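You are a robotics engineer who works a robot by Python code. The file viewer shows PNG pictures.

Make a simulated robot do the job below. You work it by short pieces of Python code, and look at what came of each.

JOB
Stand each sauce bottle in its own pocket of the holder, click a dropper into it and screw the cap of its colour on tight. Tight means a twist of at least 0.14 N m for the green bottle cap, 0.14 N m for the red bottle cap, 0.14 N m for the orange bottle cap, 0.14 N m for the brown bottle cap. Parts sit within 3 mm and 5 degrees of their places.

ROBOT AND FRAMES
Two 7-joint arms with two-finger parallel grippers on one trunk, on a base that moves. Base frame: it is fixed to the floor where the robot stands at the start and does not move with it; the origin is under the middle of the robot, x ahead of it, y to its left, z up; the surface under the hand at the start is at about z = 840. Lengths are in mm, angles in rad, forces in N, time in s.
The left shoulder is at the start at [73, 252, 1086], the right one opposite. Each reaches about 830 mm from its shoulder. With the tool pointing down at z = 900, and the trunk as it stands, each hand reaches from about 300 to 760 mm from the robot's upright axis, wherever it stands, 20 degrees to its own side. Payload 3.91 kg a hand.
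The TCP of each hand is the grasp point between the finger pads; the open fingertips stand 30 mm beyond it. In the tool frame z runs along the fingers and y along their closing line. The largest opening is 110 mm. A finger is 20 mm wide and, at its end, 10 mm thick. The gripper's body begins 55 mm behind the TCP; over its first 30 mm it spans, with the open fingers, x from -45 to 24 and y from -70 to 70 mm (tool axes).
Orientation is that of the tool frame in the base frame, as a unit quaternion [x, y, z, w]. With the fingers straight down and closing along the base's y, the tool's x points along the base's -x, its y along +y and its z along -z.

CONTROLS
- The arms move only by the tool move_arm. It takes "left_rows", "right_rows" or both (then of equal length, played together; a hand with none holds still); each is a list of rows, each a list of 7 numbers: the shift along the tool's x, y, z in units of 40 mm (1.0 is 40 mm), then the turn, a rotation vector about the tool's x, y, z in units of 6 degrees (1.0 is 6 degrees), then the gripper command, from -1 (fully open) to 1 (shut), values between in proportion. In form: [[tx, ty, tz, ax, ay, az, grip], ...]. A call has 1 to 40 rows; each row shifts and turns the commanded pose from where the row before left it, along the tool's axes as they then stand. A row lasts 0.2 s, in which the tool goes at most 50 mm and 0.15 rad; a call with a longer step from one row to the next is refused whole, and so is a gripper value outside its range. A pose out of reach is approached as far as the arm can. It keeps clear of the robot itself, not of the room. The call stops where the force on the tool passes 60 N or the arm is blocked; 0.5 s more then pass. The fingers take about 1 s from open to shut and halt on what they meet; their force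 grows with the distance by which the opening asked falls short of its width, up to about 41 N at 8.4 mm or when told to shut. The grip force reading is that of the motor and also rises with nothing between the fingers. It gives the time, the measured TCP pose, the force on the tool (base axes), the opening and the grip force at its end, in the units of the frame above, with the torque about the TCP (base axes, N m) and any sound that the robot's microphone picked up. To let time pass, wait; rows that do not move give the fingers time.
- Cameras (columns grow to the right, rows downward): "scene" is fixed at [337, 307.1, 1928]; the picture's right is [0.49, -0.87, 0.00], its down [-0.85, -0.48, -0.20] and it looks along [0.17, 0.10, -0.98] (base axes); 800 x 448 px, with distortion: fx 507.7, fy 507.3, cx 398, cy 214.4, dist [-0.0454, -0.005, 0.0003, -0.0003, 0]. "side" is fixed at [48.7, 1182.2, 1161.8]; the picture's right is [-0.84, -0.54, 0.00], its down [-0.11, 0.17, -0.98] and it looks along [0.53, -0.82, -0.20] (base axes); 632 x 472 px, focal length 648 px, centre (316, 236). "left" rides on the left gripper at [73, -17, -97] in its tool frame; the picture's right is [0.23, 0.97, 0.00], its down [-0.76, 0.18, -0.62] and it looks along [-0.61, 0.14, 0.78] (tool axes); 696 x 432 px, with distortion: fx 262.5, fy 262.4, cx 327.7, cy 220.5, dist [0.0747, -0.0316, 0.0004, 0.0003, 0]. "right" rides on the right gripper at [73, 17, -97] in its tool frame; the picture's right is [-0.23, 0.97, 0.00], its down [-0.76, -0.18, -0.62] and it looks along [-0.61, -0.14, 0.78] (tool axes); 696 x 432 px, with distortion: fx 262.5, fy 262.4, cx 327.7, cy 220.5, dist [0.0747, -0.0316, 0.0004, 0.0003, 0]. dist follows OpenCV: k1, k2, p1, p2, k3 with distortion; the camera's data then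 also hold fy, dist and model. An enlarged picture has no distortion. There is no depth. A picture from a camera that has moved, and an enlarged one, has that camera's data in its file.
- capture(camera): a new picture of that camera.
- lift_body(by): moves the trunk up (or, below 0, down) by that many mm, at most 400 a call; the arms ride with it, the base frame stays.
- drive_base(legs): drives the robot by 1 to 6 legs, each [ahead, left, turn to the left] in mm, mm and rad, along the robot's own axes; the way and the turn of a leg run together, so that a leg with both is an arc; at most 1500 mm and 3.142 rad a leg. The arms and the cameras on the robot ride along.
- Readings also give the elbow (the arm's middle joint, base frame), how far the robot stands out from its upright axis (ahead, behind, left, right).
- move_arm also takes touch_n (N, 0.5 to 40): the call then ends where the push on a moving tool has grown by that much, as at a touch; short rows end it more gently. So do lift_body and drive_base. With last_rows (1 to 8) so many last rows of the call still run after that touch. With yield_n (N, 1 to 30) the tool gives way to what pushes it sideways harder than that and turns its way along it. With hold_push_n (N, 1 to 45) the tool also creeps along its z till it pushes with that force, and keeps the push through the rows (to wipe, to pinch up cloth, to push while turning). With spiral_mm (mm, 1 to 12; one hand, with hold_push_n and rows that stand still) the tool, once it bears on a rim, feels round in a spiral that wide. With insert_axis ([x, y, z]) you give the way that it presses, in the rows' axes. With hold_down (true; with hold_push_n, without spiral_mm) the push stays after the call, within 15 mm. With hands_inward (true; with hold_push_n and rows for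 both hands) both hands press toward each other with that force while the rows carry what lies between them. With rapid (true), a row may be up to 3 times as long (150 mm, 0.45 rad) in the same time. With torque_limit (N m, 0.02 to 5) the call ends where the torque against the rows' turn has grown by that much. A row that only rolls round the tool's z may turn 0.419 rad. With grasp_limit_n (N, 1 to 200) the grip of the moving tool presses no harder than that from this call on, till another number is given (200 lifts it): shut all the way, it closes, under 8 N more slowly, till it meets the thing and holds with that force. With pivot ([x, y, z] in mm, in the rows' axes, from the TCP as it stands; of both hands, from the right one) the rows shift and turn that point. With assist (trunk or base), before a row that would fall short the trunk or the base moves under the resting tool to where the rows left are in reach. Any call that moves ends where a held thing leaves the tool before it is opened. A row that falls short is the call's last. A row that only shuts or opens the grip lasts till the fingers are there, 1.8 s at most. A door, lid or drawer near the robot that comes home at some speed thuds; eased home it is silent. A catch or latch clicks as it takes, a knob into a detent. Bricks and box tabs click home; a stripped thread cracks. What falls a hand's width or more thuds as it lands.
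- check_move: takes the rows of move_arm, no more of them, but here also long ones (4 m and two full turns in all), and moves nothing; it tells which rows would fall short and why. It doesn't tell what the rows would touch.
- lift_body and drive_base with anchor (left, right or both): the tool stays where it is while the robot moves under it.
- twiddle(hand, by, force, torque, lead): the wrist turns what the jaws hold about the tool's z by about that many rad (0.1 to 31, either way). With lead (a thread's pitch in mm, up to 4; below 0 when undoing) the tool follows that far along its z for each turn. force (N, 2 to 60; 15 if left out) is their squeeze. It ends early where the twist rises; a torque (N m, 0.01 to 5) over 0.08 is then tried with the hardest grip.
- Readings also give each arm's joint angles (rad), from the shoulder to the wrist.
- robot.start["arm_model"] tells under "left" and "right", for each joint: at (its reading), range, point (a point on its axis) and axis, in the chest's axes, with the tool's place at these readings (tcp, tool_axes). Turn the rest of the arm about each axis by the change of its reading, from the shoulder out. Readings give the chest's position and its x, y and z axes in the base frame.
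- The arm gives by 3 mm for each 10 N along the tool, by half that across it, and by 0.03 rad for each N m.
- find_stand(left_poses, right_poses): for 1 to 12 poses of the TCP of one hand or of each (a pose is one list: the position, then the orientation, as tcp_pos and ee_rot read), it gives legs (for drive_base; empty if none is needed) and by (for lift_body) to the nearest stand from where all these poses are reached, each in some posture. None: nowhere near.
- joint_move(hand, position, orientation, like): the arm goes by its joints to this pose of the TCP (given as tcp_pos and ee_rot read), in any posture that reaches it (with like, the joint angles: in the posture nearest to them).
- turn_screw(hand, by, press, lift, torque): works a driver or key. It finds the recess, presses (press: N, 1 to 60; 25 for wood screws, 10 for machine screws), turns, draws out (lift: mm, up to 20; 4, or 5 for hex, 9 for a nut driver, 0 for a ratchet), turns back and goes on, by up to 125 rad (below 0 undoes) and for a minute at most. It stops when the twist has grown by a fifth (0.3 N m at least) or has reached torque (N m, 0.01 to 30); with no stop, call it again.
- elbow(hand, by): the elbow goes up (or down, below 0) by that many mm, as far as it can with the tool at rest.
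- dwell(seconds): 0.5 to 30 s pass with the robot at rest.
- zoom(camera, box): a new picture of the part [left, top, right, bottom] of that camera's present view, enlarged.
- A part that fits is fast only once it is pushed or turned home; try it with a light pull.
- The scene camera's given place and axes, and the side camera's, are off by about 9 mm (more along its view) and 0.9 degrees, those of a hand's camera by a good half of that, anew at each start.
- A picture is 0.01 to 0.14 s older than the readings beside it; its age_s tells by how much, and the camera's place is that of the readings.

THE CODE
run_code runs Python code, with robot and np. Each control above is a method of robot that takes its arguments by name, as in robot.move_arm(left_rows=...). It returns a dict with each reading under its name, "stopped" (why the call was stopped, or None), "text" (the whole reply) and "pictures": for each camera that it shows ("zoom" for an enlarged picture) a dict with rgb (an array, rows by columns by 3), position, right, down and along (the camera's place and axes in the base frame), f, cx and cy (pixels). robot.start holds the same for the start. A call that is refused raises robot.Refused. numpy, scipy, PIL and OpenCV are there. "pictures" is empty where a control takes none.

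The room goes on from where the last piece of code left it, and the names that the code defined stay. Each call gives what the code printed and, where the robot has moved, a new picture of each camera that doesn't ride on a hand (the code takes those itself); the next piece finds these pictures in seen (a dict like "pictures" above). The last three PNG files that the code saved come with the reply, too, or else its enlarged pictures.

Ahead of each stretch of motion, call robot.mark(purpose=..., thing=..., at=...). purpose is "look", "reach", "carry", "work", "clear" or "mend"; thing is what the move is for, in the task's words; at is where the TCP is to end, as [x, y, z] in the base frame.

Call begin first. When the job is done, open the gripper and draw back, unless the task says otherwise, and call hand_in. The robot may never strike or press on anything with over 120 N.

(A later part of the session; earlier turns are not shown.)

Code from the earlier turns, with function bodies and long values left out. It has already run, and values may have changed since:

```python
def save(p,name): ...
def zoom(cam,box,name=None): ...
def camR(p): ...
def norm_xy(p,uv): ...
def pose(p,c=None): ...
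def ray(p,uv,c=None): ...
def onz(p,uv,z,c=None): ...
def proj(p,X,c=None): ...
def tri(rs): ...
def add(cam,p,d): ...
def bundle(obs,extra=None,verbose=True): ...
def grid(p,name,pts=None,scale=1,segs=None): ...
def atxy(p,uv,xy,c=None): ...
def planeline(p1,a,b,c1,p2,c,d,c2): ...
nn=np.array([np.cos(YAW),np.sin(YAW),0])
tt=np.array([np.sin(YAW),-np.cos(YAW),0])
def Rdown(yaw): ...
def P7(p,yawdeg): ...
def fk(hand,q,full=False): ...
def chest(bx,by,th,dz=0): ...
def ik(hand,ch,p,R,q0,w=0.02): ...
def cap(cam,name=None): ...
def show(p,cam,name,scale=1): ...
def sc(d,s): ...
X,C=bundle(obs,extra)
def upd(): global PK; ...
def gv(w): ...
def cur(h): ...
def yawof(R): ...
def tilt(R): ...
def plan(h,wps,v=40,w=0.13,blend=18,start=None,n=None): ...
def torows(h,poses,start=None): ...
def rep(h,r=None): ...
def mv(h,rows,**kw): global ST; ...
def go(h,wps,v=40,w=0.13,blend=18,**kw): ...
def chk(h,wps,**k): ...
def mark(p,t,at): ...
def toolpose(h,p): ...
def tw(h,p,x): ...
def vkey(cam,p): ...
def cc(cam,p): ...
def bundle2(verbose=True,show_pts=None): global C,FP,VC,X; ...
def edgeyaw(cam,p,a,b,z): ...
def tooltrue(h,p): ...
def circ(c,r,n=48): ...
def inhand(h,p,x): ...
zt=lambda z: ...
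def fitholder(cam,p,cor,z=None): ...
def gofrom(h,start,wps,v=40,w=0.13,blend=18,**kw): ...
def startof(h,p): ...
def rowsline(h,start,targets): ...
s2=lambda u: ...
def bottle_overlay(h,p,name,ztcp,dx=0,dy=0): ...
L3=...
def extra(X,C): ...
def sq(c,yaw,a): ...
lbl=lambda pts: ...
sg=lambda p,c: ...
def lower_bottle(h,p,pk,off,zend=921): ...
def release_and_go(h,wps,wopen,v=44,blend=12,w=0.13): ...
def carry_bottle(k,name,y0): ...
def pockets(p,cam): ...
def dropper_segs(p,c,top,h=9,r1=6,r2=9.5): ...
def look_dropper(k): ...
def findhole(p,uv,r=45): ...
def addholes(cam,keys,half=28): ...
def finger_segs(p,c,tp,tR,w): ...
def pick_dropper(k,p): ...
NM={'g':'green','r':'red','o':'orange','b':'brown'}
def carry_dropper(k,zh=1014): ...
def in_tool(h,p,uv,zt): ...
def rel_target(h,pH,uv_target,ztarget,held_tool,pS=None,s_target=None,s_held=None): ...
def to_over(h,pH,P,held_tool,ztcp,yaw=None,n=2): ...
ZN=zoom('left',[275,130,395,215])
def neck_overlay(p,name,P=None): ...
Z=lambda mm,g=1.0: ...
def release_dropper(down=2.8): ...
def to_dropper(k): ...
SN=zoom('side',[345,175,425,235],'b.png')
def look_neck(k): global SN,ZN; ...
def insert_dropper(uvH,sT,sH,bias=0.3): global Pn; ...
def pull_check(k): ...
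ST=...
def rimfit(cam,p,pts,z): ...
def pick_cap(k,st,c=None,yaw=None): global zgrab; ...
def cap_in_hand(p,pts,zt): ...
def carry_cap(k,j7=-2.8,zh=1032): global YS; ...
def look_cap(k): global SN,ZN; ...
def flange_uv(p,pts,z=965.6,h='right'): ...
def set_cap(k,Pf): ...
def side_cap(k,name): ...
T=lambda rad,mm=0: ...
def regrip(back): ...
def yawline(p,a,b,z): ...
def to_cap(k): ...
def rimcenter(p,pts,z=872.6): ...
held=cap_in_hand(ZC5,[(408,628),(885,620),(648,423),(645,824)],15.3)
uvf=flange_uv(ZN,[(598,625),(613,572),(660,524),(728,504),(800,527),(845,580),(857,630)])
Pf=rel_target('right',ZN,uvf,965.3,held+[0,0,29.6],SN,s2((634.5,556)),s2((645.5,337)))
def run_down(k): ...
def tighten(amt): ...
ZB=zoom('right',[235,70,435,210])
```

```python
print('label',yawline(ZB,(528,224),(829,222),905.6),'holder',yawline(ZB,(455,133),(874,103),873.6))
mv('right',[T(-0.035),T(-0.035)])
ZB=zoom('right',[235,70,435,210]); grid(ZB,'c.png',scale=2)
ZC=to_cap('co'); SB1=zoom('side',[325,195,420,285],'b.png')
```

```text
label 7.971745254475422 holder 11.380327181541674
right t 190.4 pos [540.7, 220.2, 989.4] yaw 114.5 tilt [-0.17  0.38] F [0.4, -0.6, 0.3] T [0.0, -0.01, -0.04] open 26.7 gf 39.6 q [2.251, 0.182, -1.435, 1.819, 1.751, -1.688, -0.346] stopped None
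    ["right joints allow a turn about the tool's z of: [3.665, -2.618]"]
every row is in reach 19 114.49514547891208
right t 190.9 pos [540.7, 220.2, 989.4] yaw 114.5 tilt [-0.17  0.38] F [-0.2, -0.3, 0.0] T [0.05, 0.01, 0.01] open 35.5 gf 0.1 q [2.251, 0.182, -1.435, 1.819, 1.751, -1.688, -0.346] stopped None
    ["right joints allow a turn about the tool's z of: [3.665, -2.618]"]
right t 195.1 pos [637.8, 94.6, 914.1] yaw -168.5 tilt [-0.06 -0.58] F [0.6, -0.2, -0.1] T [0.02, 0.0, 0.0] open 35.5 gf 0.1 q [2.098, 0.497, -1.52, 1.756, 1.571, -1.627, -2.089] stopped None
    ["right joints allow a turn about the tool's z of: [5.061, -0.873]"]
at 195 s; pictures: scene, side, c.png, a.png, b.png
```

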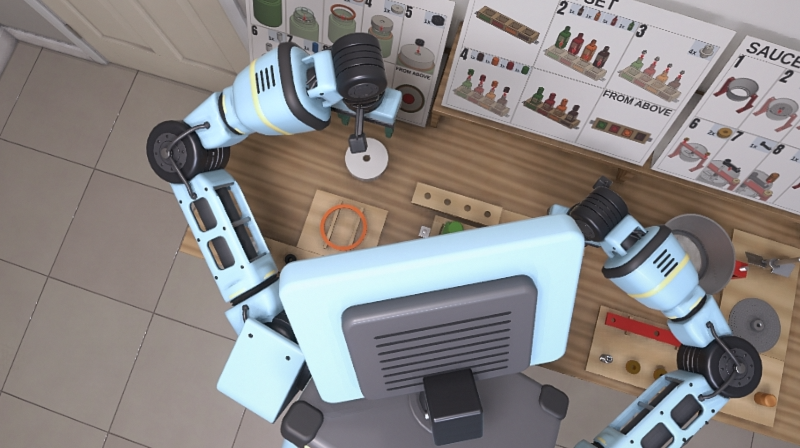

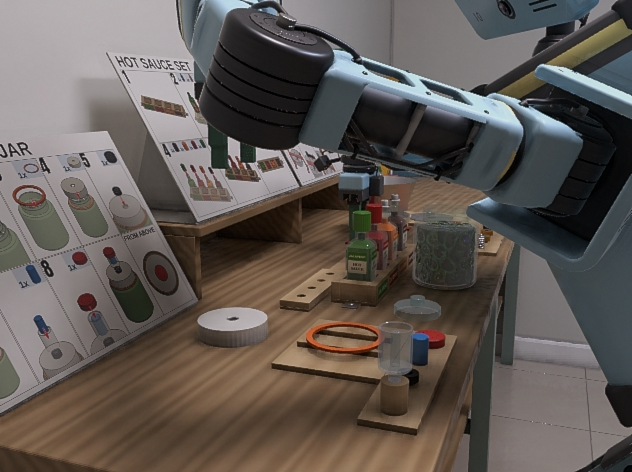

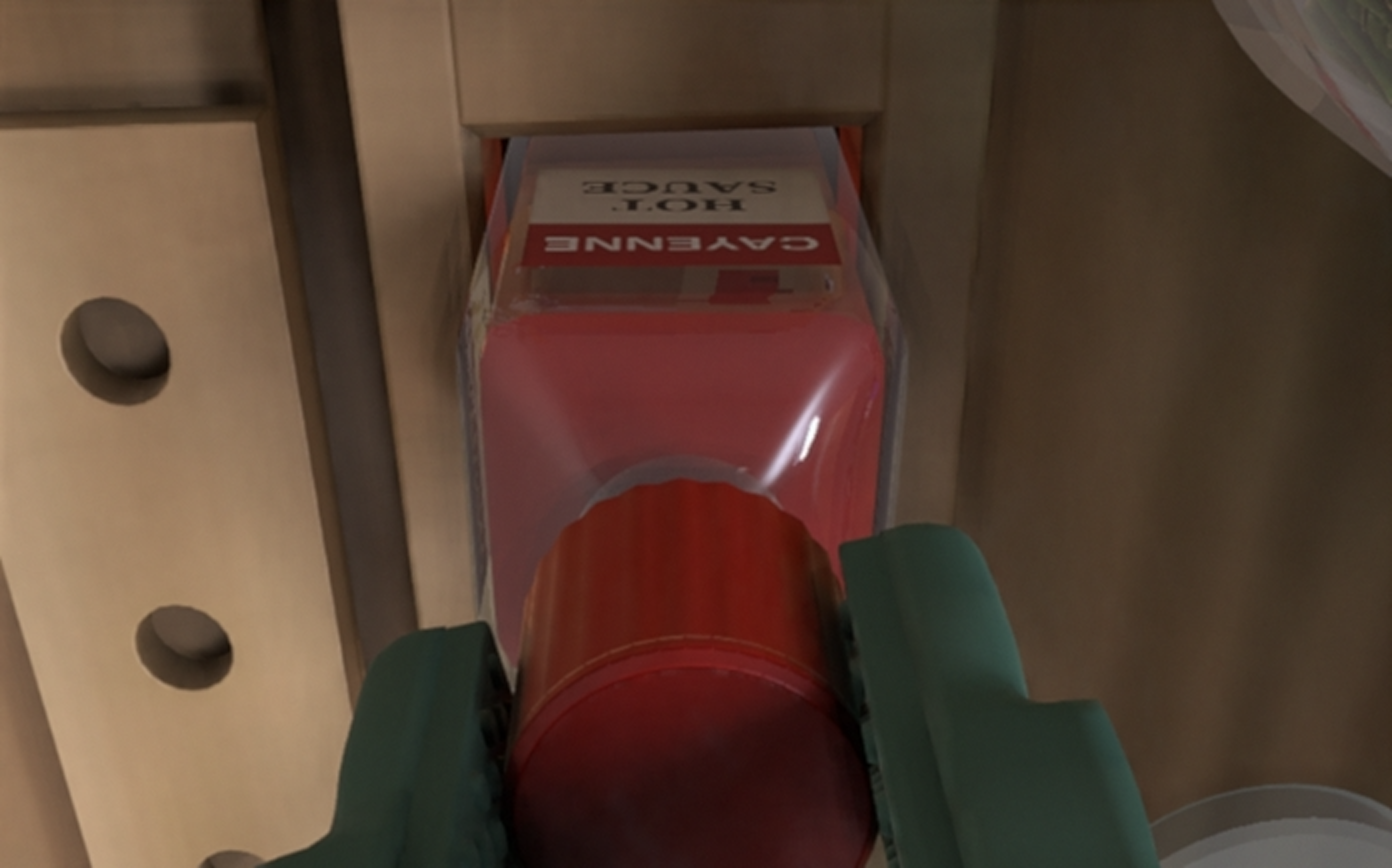

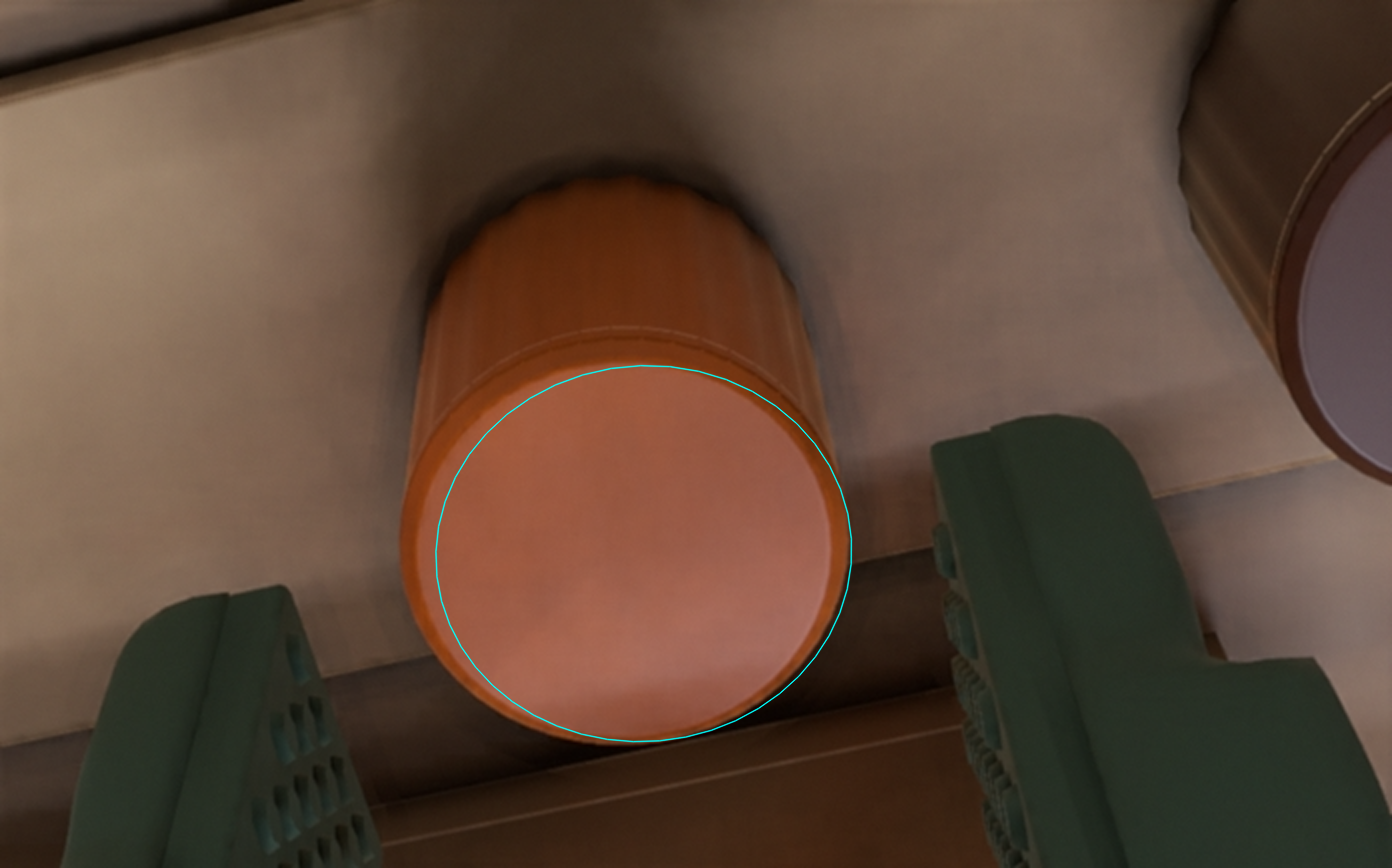

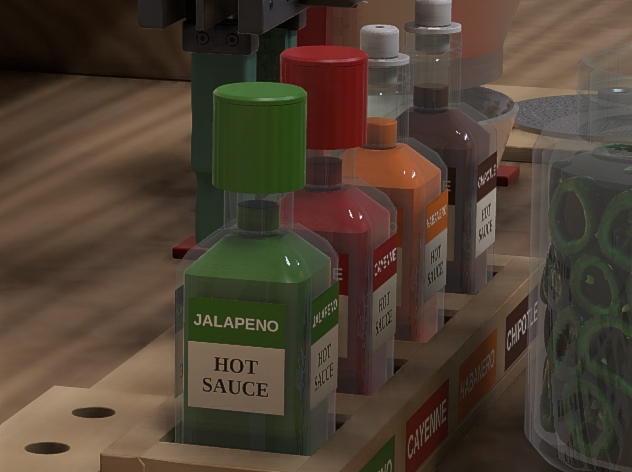

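```python
print('red label',yawline(ZB,(528,224),(830,222),905.6),'holder',yawline(ZB,(463,124),(883,110),873.6))
c=rimcenter(ZC,[(417,550),(831,550),(624,360),(620,738)]); st=startof('right',ZC); print(c,st[0])
ZC5=pick_cap('co',st,c-0.3*nn)
```

```text
red label 11.463729357202851 holder 12.863154582358334
rim [638.57  93.69 872.6 ] 12.98 0.06
[638.57  93.69 872.6 ] [637.69  93.35 913.6 ]
right t 196.8 pos [638.5, 94.0, 888.1] yaw -168.3 tilt [0.11 0.01] F [-0.2, 0.4, -0.4] T [0.01, -0.01, 0.01] open 26.7 gf 41.5 q [2.051, 0.501, -1.536, 1.758, 1.527, -1.585, -2.1] stopped None
    ["right joints allow a turn about the tool's z of: [5.061, -0.873]"]
tp [637.26  94.35 890.03]
at 197 s; pictures: scene, side, a.png
```

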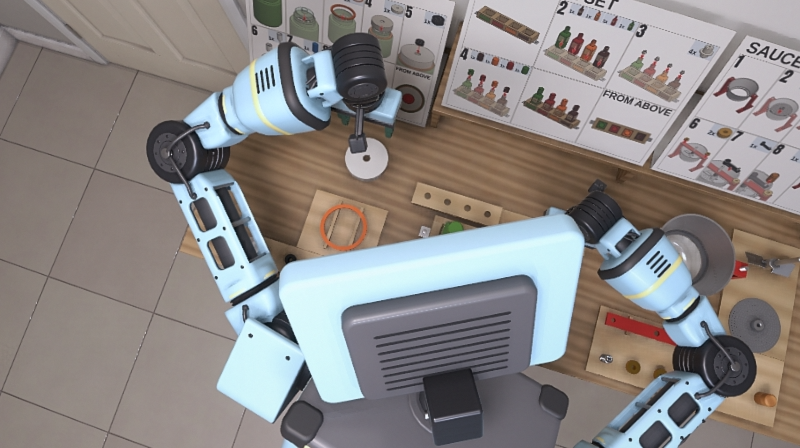

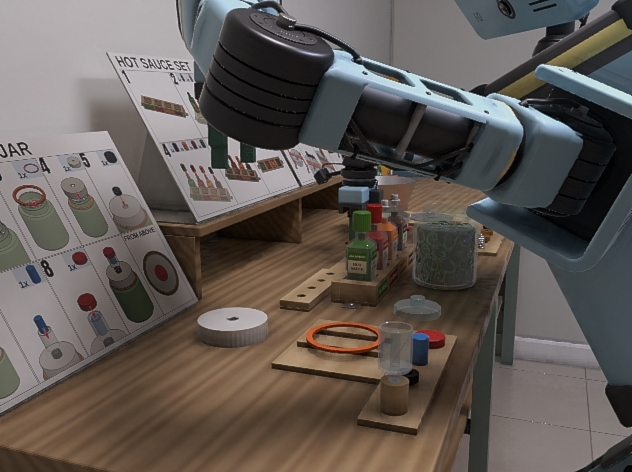

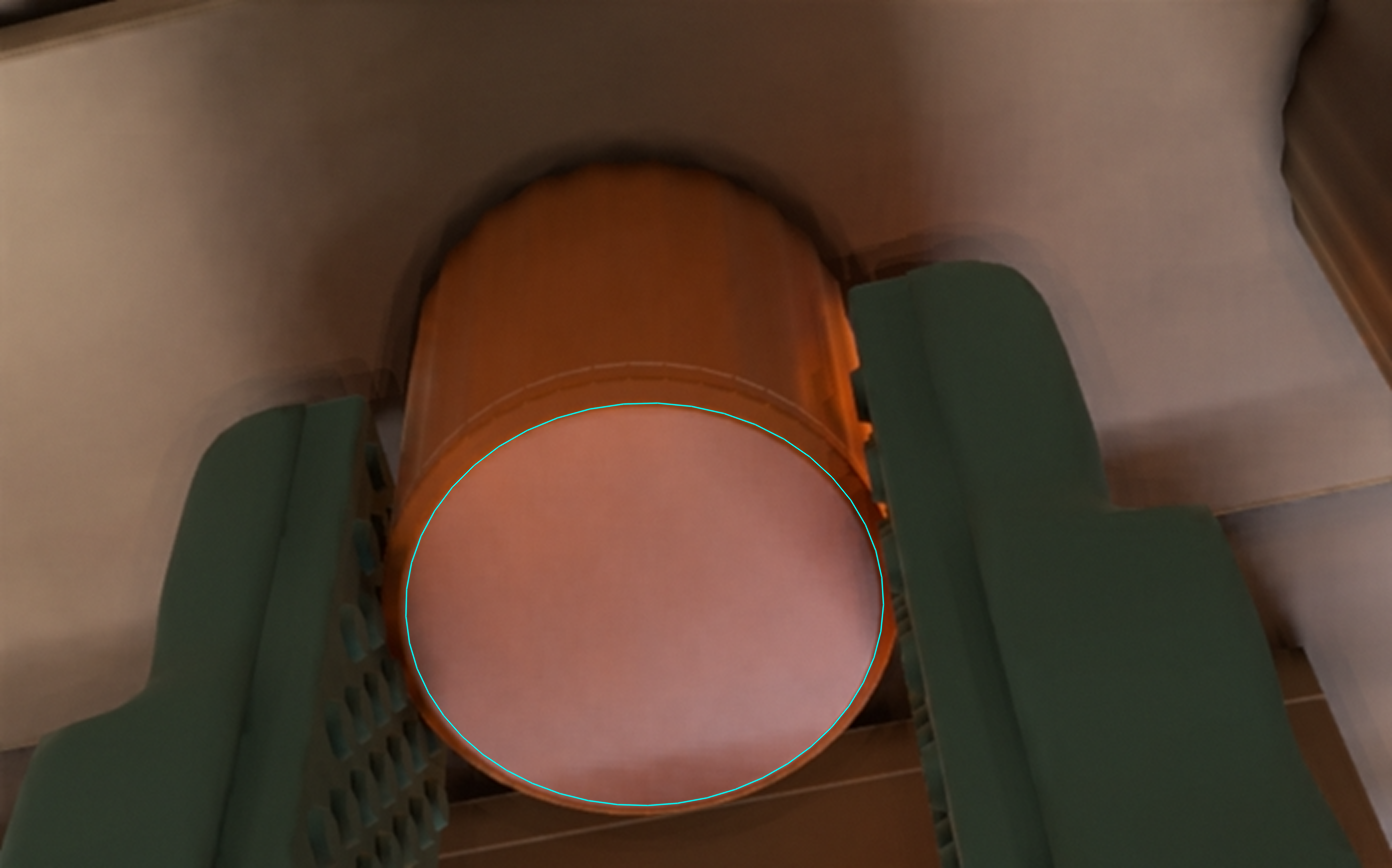

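```python
held=cap_in_hand(ZC5,[(403,608),(881,603),(645,405),(640,807)],15.7)
carry_cap('o'); look_cap('o')
```

```text
cap in hand [ 0.02 -0.12 12.98]
[ 2.38  0.4  -1.54  1.93  1.85 -1.61 -1.81] yaw 248.49857290674774
every row is in reach 17
right t 200.7 pos [554.2, 149.5, 1030.6] yaw -111.3 tilt [-0.06  0.09] F [0.5, 0.2, -0.5] T [0.01, -0.01, 0.02] open 27.0 gf 40.8 q [2.311, 0.379, -1.375, 1.89, 1.843, -1.761, -2.789] stopped None
    ["right joints allow a turn about the tool's z of: [6.109, -0.175]"]
pred(2x) [688.11 510.61] [[626.35 745.03]
 [641.71 374.1 ]] tp [ 555.18  147.98 1031.49]
at 201 s; pictures: scene, side, b.png, c.png
```

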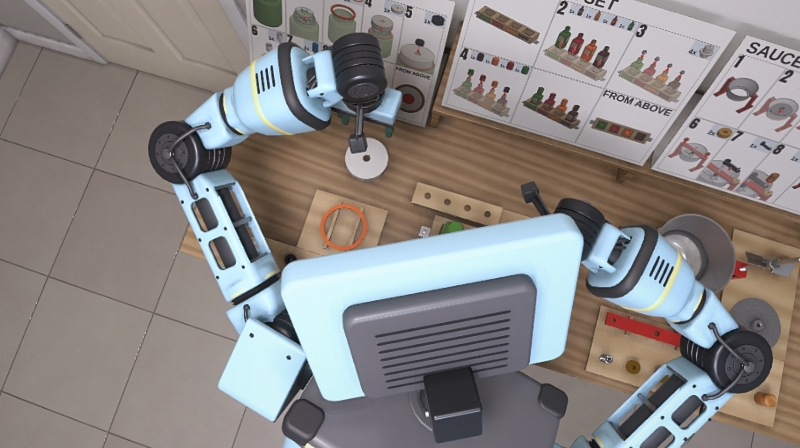

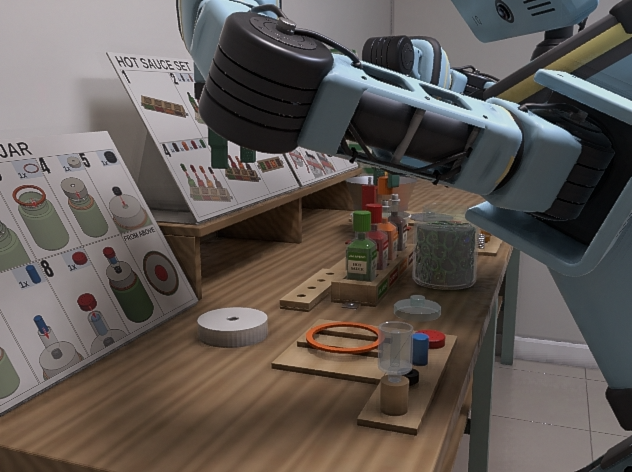

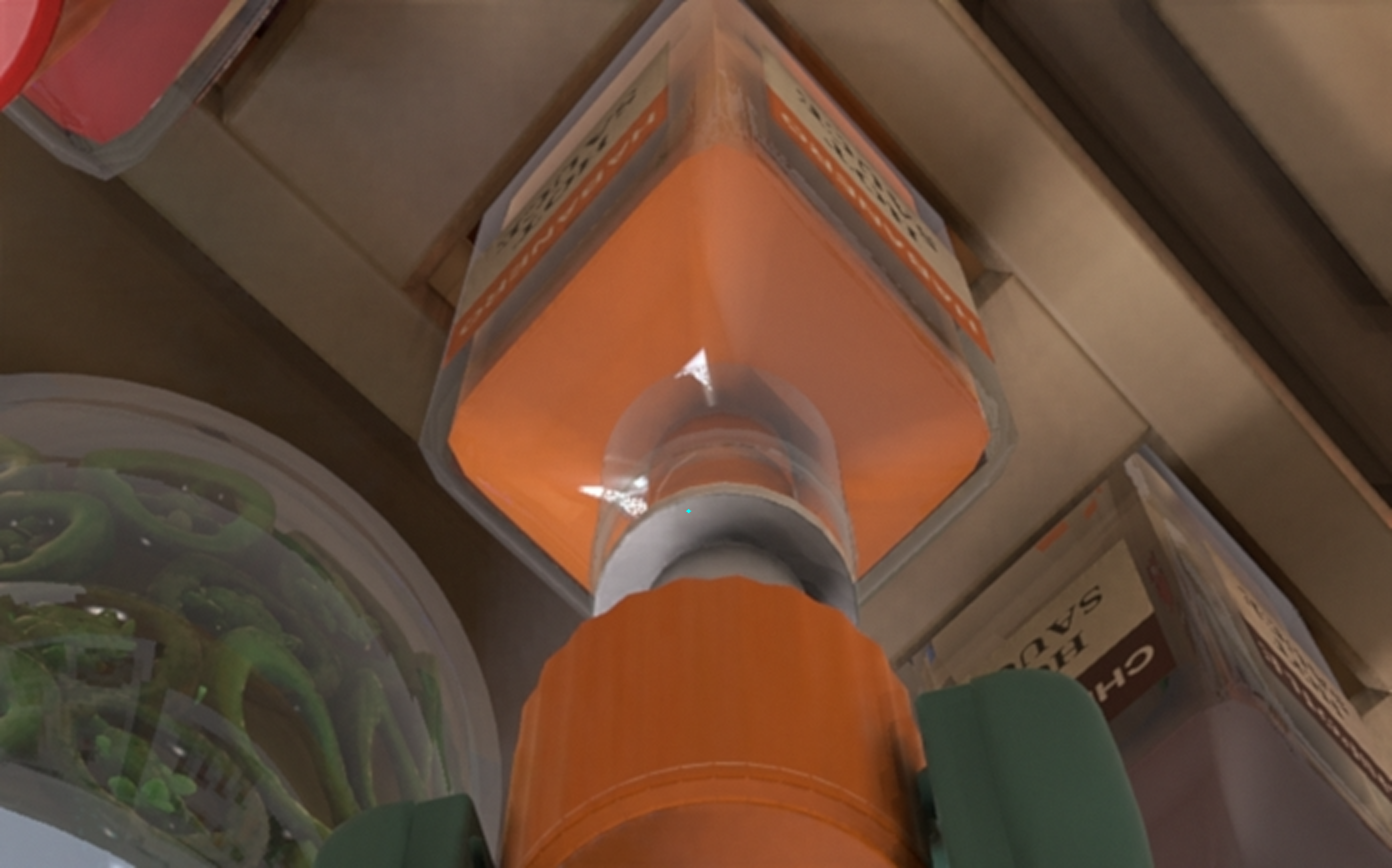

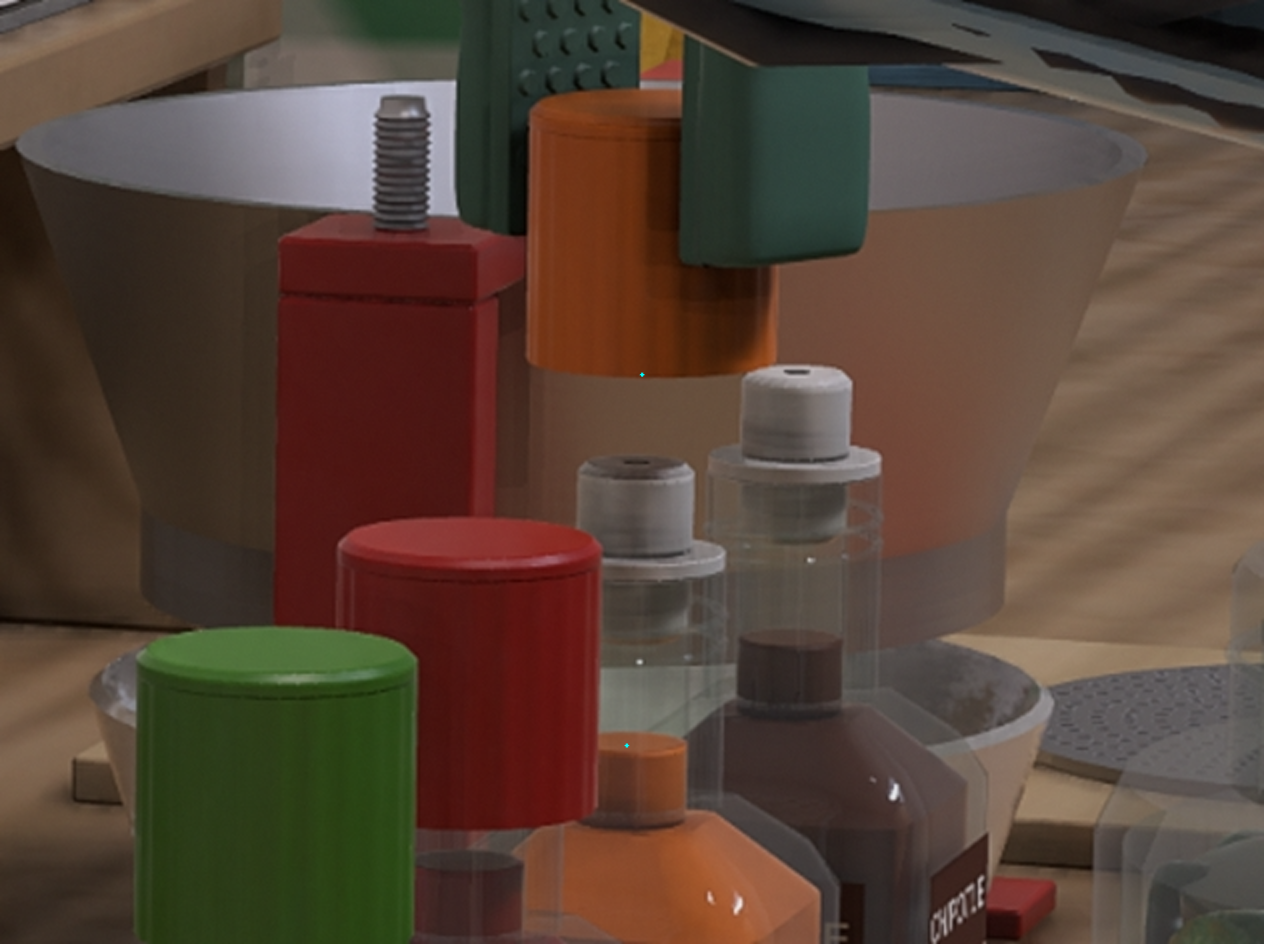

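```python
uvf=flange_uv(ZN,[(595,612),(610,558),(655,514),(725,492),(795,512),(843,565),(857,615)])
Pf=rel_target('right',ZN,uvf,965.3,held+[0,0,29.6],SN,s2((635,551)),s2((651.5,360)))
r=set_cap('o',Pf); s0=side_cap('o','a.png')
if r['stopped'] and 997.5<ST['right_tcp_pos'][2]<1002:
    tot,r=run_down('o'); s1=side_cap('o','b.png')
```

```text
flange [556.6  149.01] [ 0.01  0.08 -0.05  0.06 -0.04 -0.07  0.14]
hand only [556.53 148.9  965.3 ] both [556.29 148.59 964.5 ] res [-0.15  0.19 -0.99 -0.23 -0.49] held [554.94 147.99 986.19] offset [1.36 0.59]
right t 203.3 pos [555.4, 150.0, 998.5] yaw -111.4 tilt [0.28 0.19] F [0.6, -1.0, 0.3] T [-0.03, 0.03, 0.02] open 27.0 gf 40.7 q [2.255, 0.387, -1.407, 1.927, 1.773, -1.721, -2.779] stopped stopped in row 11 (right hand): the force on the tool changed by as much as was asked; the commanded pose now lies on the row's line, as far along as the tool got
    ["right joints allow a turn about the tool's z of: [6.109, -0.175]", "stopped in row 11 (right hand): the force on the tool changed by as much as was asked; the commanded pose now lies on the row's line, as far along as the tool got"]
right t 207.9 pos [555.8, 149.8, 996.7] yaw -69.6 tilt [0.07 0.09] F [-0.9, -0.8, 4.2] T [-0.02, 0.08, 0.06] open 27.2 gf 13.7 q [2.482, 0.393, -1.665, 1.925, 1.911, -1.501, 2.714] stopped None
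    ["right joints allow a turn about the tool's z of: [0.524, -5.76]"]
turned 5.493
right t 212.3 pos [556.6, 149.4, 995.2] yaw -111.4 tilt [-0.06  0.09] F [-0.5, 0.4, 0.5] T [0.01, -0.01, -0.04] open 27.5 gf 11.8 q [2.171, 0.374, -1.335, 1.927, 1.721, -1.789, -2.768] stopped None
    ["right joints allow a turn about the tool's z of: [6.109, -0.175]"]
right t 217.0 pos [556.3, 150.7, 992.2] yaw -69.8 tilt [-0.03  0.16] F [-1.4, -0.2, 2.9] T [0.03, 0.07, 0.08] open 27.4 gf 11.3 q [2.321, 0.398, -1.51, 1.932, 1.806, -1.632, 2.759] stopped None
    ["right joints allow a turn about the tool's z of: [0.524, -5.76]"]
turned 11.02
right t 221.4 pos [554.9, 149.7, 990.8] yaw -166.0 tilt [-0.03  0.23] F [0.0, -0.1, 0.8] T [-0.03, -0.01, 0.02] open 27.0 gf 11.7 q [2.164, 0.379, -1.358, 1.932, 1.71, -1.766, -1.819] stopped None
    ["right joints allow a turn about the tool's z of: [5.061, -1.047]"]
right t 223.8 pos [554.4, 149.4, 989.5] yaw 122.3 tilt [0.16 0.05] F [-0.1, -0.5, -0.9] T [-0.03, 0.01, -0.01] open 26.9 gf 11.4 q [2.18, 0.382, -1.377, 1.936, 1.717, -1.752, -0.565] stopped stopped in row 10 (right hand): the torque grew by the amount asked; the commanded pose is now the measured one
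    ["right joints allow a turn about the tool's z of: [3.665, -2.443]", 'stopped in row 10 (right hand): the torque grew by the amount asked; the commanded pose is now the measured one']
turned 12.274
at 224 s; pictures: scene, side, a.png, b.png
```

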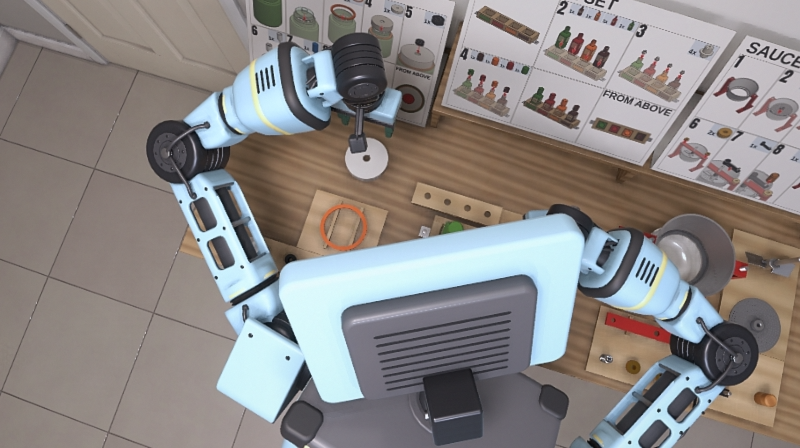

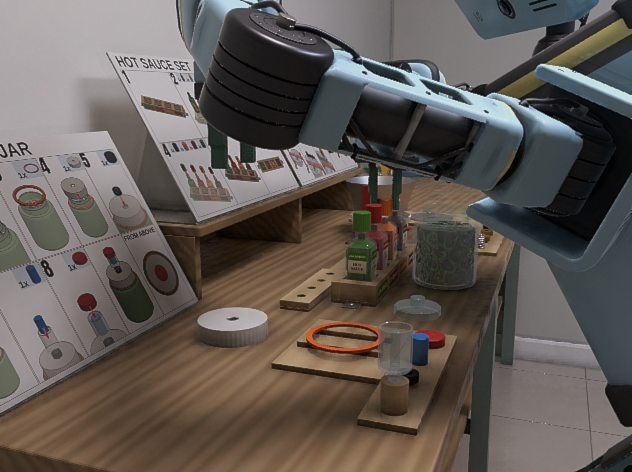

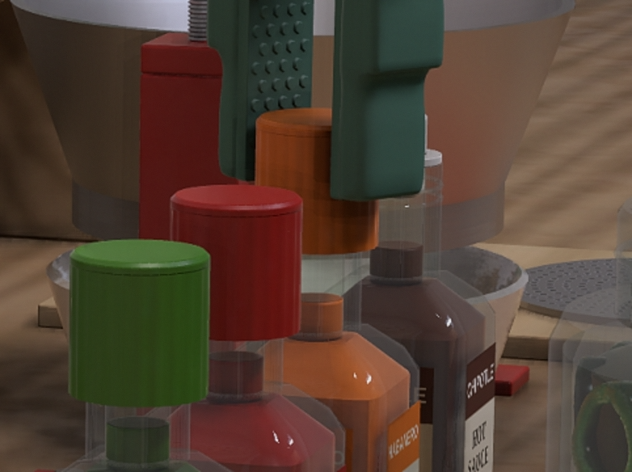

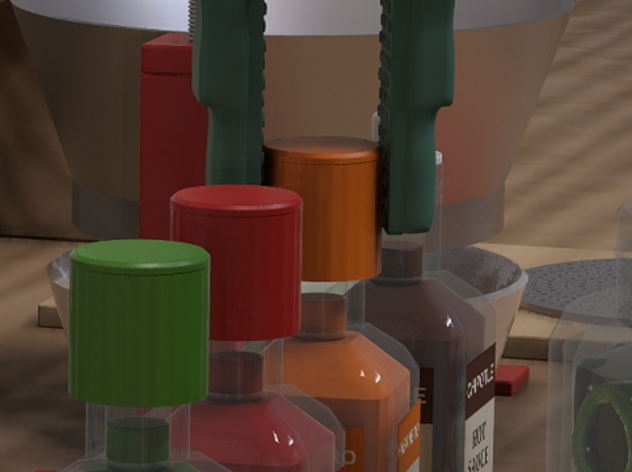

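```python
r=tighten(0.32)
bolt=tri([ray(L3,(33,315),cc('left',L3)),ray(SN,s2((402,100)),C['side'])]); print('bolt top',bolt,(bolt-X['cb'])@tt,(bolt-X['cb'])@nn)
for uv in[(78,277),(86,305)]:
    P=onz(L3,uv,bolt[2]-17,cc('left',L3)); print(uv,P,(P-X['cb'])@tt,(P-X['cb'])@nn)
```

```text
right t 227.5 pos [554.2, 149.2, 989.4] yaw 104.2 tilt [ 0. -0.] F [-2.8, -1.6, 0.2] T [0.01, 0.04, 0.25] open 26.6 gf 39.0 q [2.185, 0.384, -1.384, 1.936, 1.721, -1.745, -0.253] stopped None
    ["right joints allow a turn about the tool's z of: [3.316, -2.618]"]
bolt top [685.75 -45.86 986.32] 90.58452646682312 13.362261985814376
(78, 277) [664.92 -32.9  969.32] 73.60394933155989 -4.3545898262395095
(86, 305) [693.81 -30.92 969.32] 77.62650360518582 24.32279068634297
at 228 s; pictures: scene, side
```

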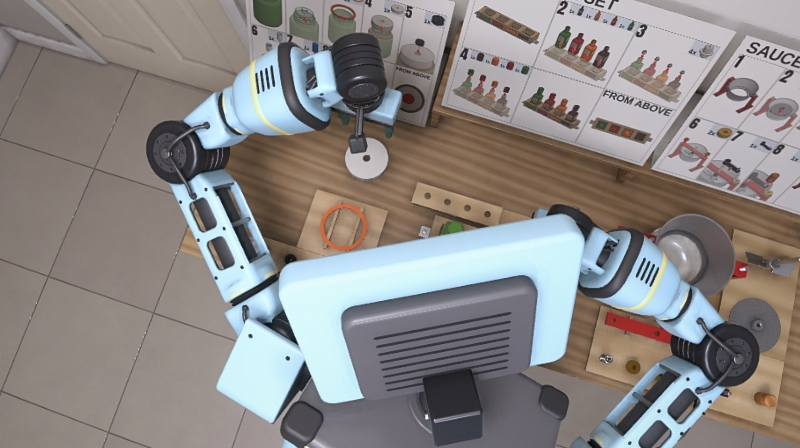

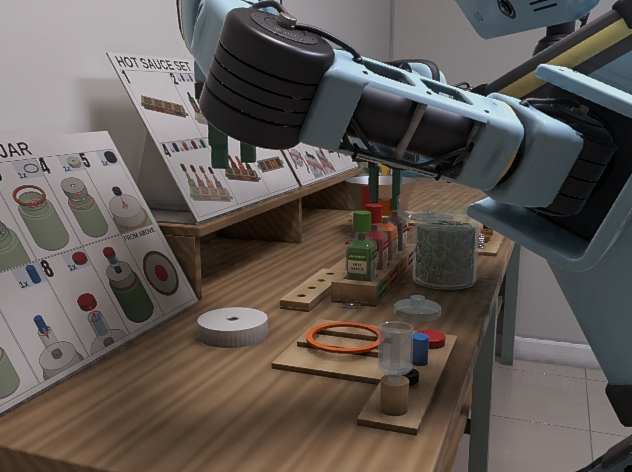

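```python
mv('right',[T(-0.035),T(-0.03)])
ZB=zoom('right',[235,70,435,210]); grid(ZB,'c.png',scale=2)
ZC=to_cap('cb'); R6=cap('right','b.png')
```

```text
right t 228.2 pos [554.4, 149.6, 989.5] yaw 107.4 tilt [ 0.25 -0.04] F [-0.2, -1.1, -0.4] T [-0.11, -0.01, 0.0] open 26.6 gf 39.2 q [2.189, 0.384, -1.4, 1.937, 1.717, -1.731, -0.307] stopped None
    ["right joints allow a turn about the tool's z of: [3.316, -2.618]"]
every row is in reach 21 107.4058495529239
right t 228.8 pos [555.3, 150.8, 989.5] yaw 107.4 tilt [ 0.34 -0.11] F [-0.3, 0.4, 0.0] T [0.0, 0.0, -0.01] open 35.7 gf 0.0 q [2.189, 0.384, -1.4, 1.937, 1.717, -1.731, -0.307] stopped None
    ["right joints allow a turn about the tool's z of: [3.316, -2.618]"]
right t 233.3 pos [655.4, 42.1, 912.9] yaw -168.2 tilt [-0.24  0.09] F [-0.1, 0.4, 0.1] T [0.0, 0.0, 0.02] open 35.7 gf 0.0 q [2.103, 0.613, -1.539, 1.74, 1.581, -1.604, -2.227] stopped None
    ["right joints allow a turn about the tool's z of: [5.236, -0.698]"]
at 233 s; pictures: scene, side, c.png, a.png, b.png
```

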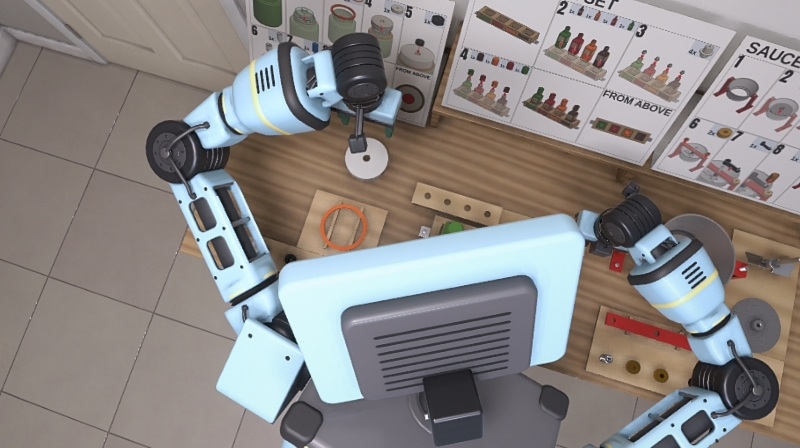

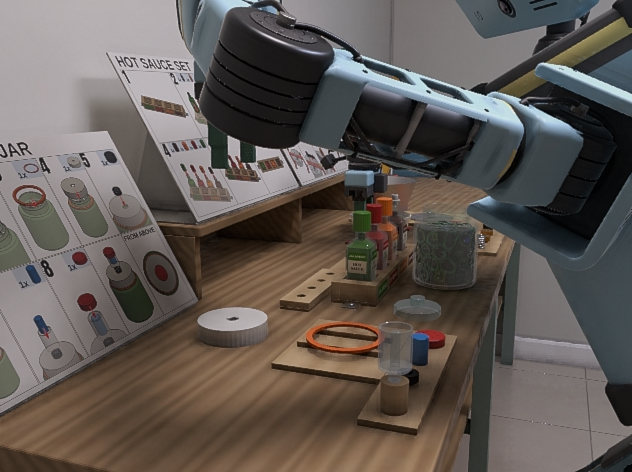

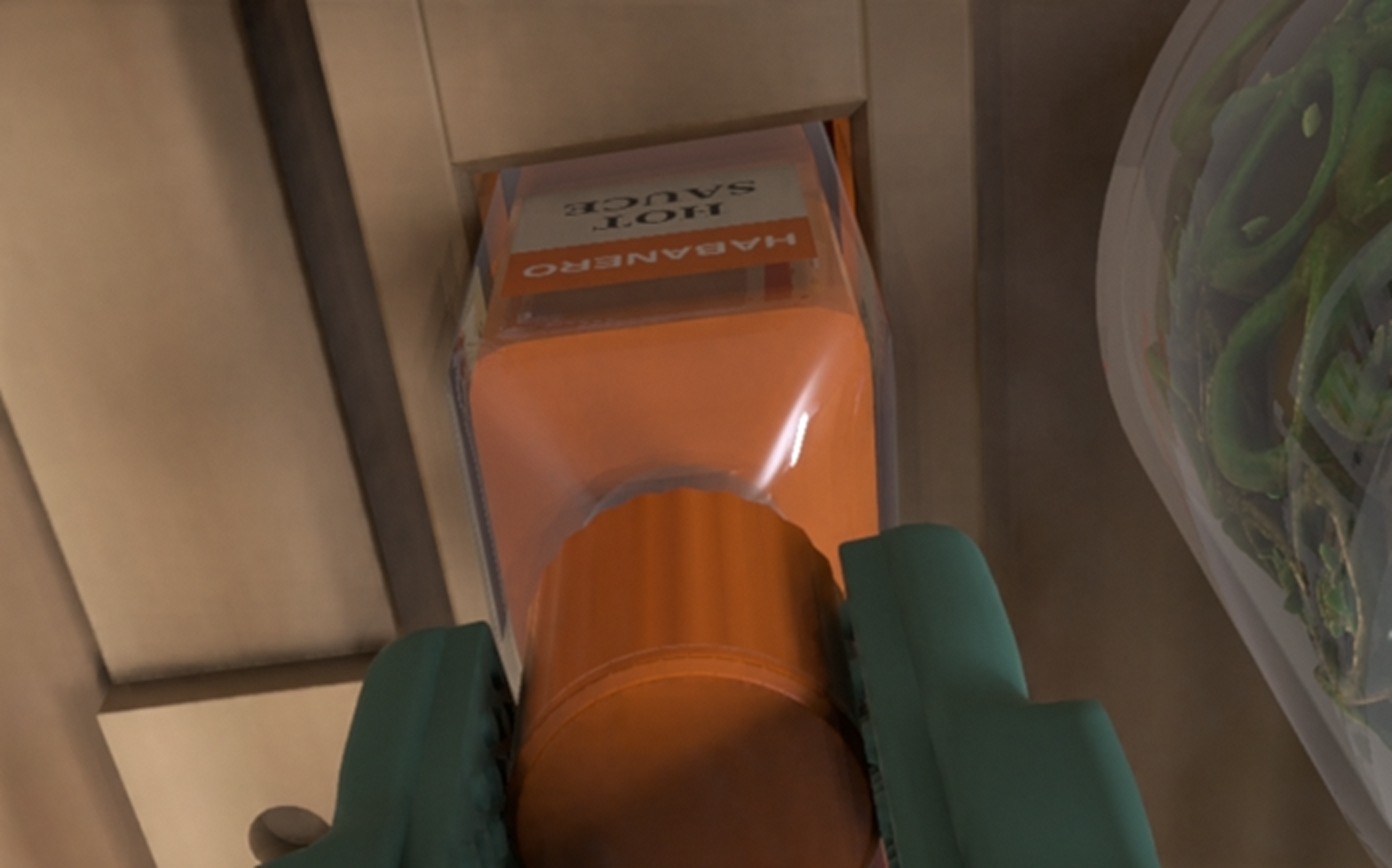

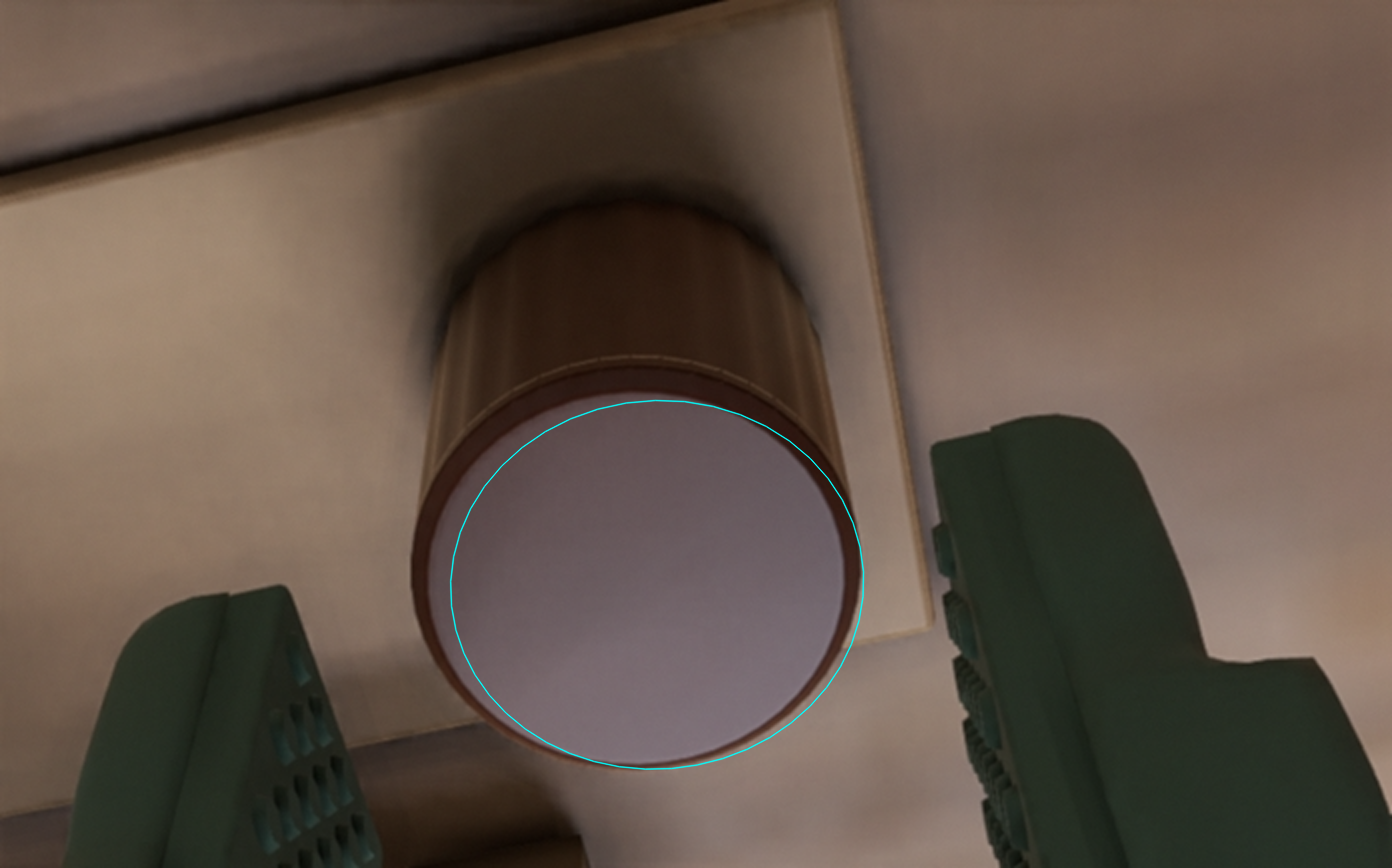

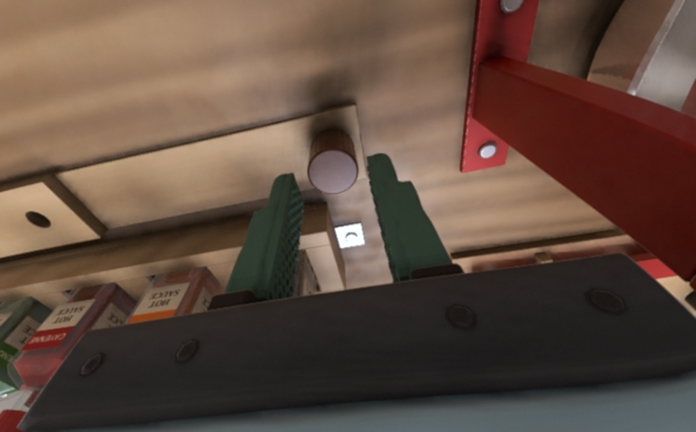

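```python
print('orange label',yawline(ZB,(511,253),(808,216),905.6),'holder',yawline(ZB,(452,162),(867,100),873.6))
tp,tR=tooltrue('right',R6)
for uv in[(476,66),(473,118)]: print('post foot in tool',tR.T@(onz(R6,uv,842,cc('right',R6))-tp))
c=rimcenter(ZC,[(429,580),(843,580),(638,392),(636,764)]); st=startof('right',ZC); print(c,st[0])
ZC5=pick_cap('cb',st,c)
```

```text
orange label 10.843347166560648 holder 11.88138076036276
post foot in tool [26.   82.26 71.04]
post foot in tool [-1.28 83.92 71.18]
rim [654.53  41.31 872.6 ] 13.02 0.03
[654.53  41.31 872.6 ] [655.7   41.33 913.16]
right t 235.0 pos [655.1, 39.7, 887.0] yaw -168.2 tilt [0.33 0.15] F [1.0, 0.7, -0.2] T [-0.06, -0.01, -0.02] open 26.6 gf 40.5 q [2.058, 0.621, -1.555, 1.749, 1.532, -1.562, -2.227] stopped None
    ["right joints allow a turn about the tool's z of: [5.236, -0.698]"]
tp [654.94  39.64 887.9 ]
at 235 s; pictures: scene, side, a.png
```

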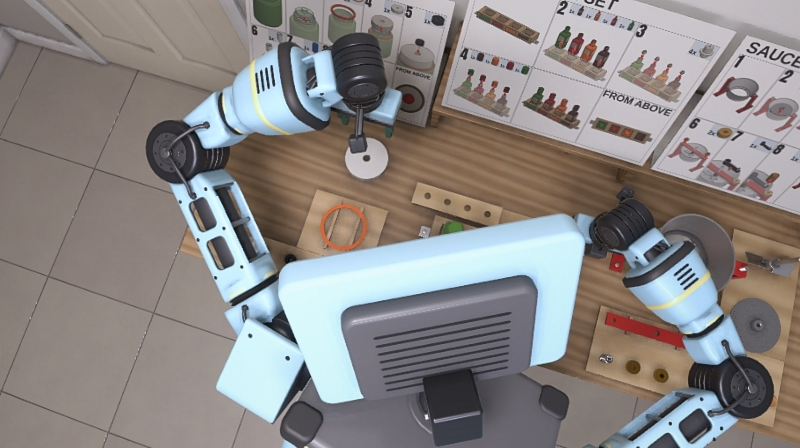

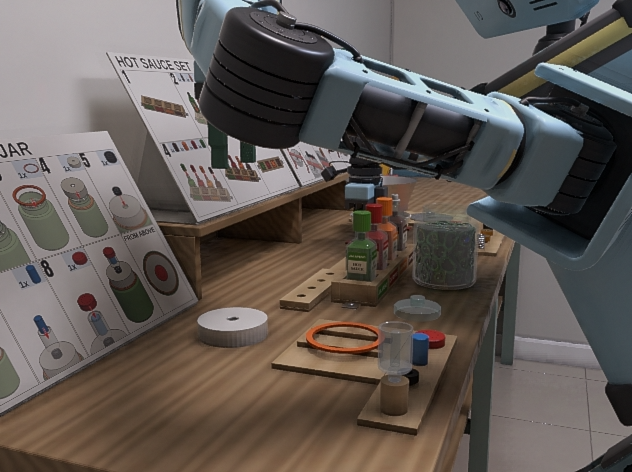

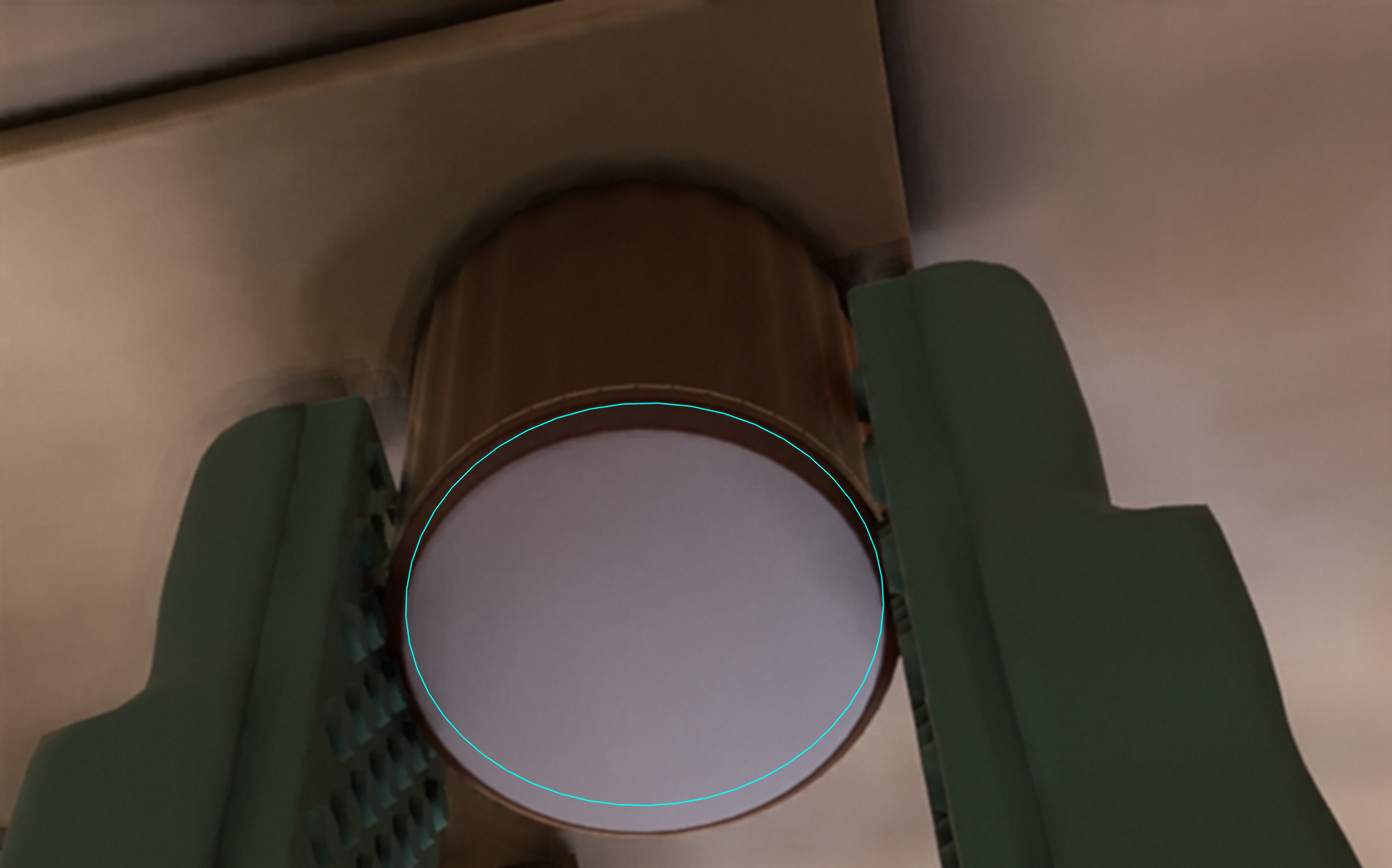

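```python
held=cap_in_hand(ZC5,[(403,632),(885,627),(645,429),(642,831)],14.3)
carry_cap('b'); look_cap('b')
```

```text
cap in hand [-0.62 -0.17 13.01]
[ 2.38  0.6  -1.55  2.    1.84 -1.64 -1.94] yaw 240.83788138178184
every row is in reach 16
right t 238.5 pos [567.5, 80.7, 1032.4] yaw -119.1 tilt [ 0.06 -0.1 ] F [-0.8, 0.7, -0.3] T [0.0, 0.03, -0.01] open 26.6 gf 41.5 q [2.274, 0.572, -1.354, 1.962, 1.827, -1.796, -2.777] stopped None
    ["right joints allow a turn about the tool's z of: [5.934, -0.175]"]
pred(2x) [723.62 514.51] [[625.78 731.21]
 [651.21 352.34]] tp [ 567.6    80.31 1033.85]
at 239 s; pictures: scene, side, b.png, c.png
```

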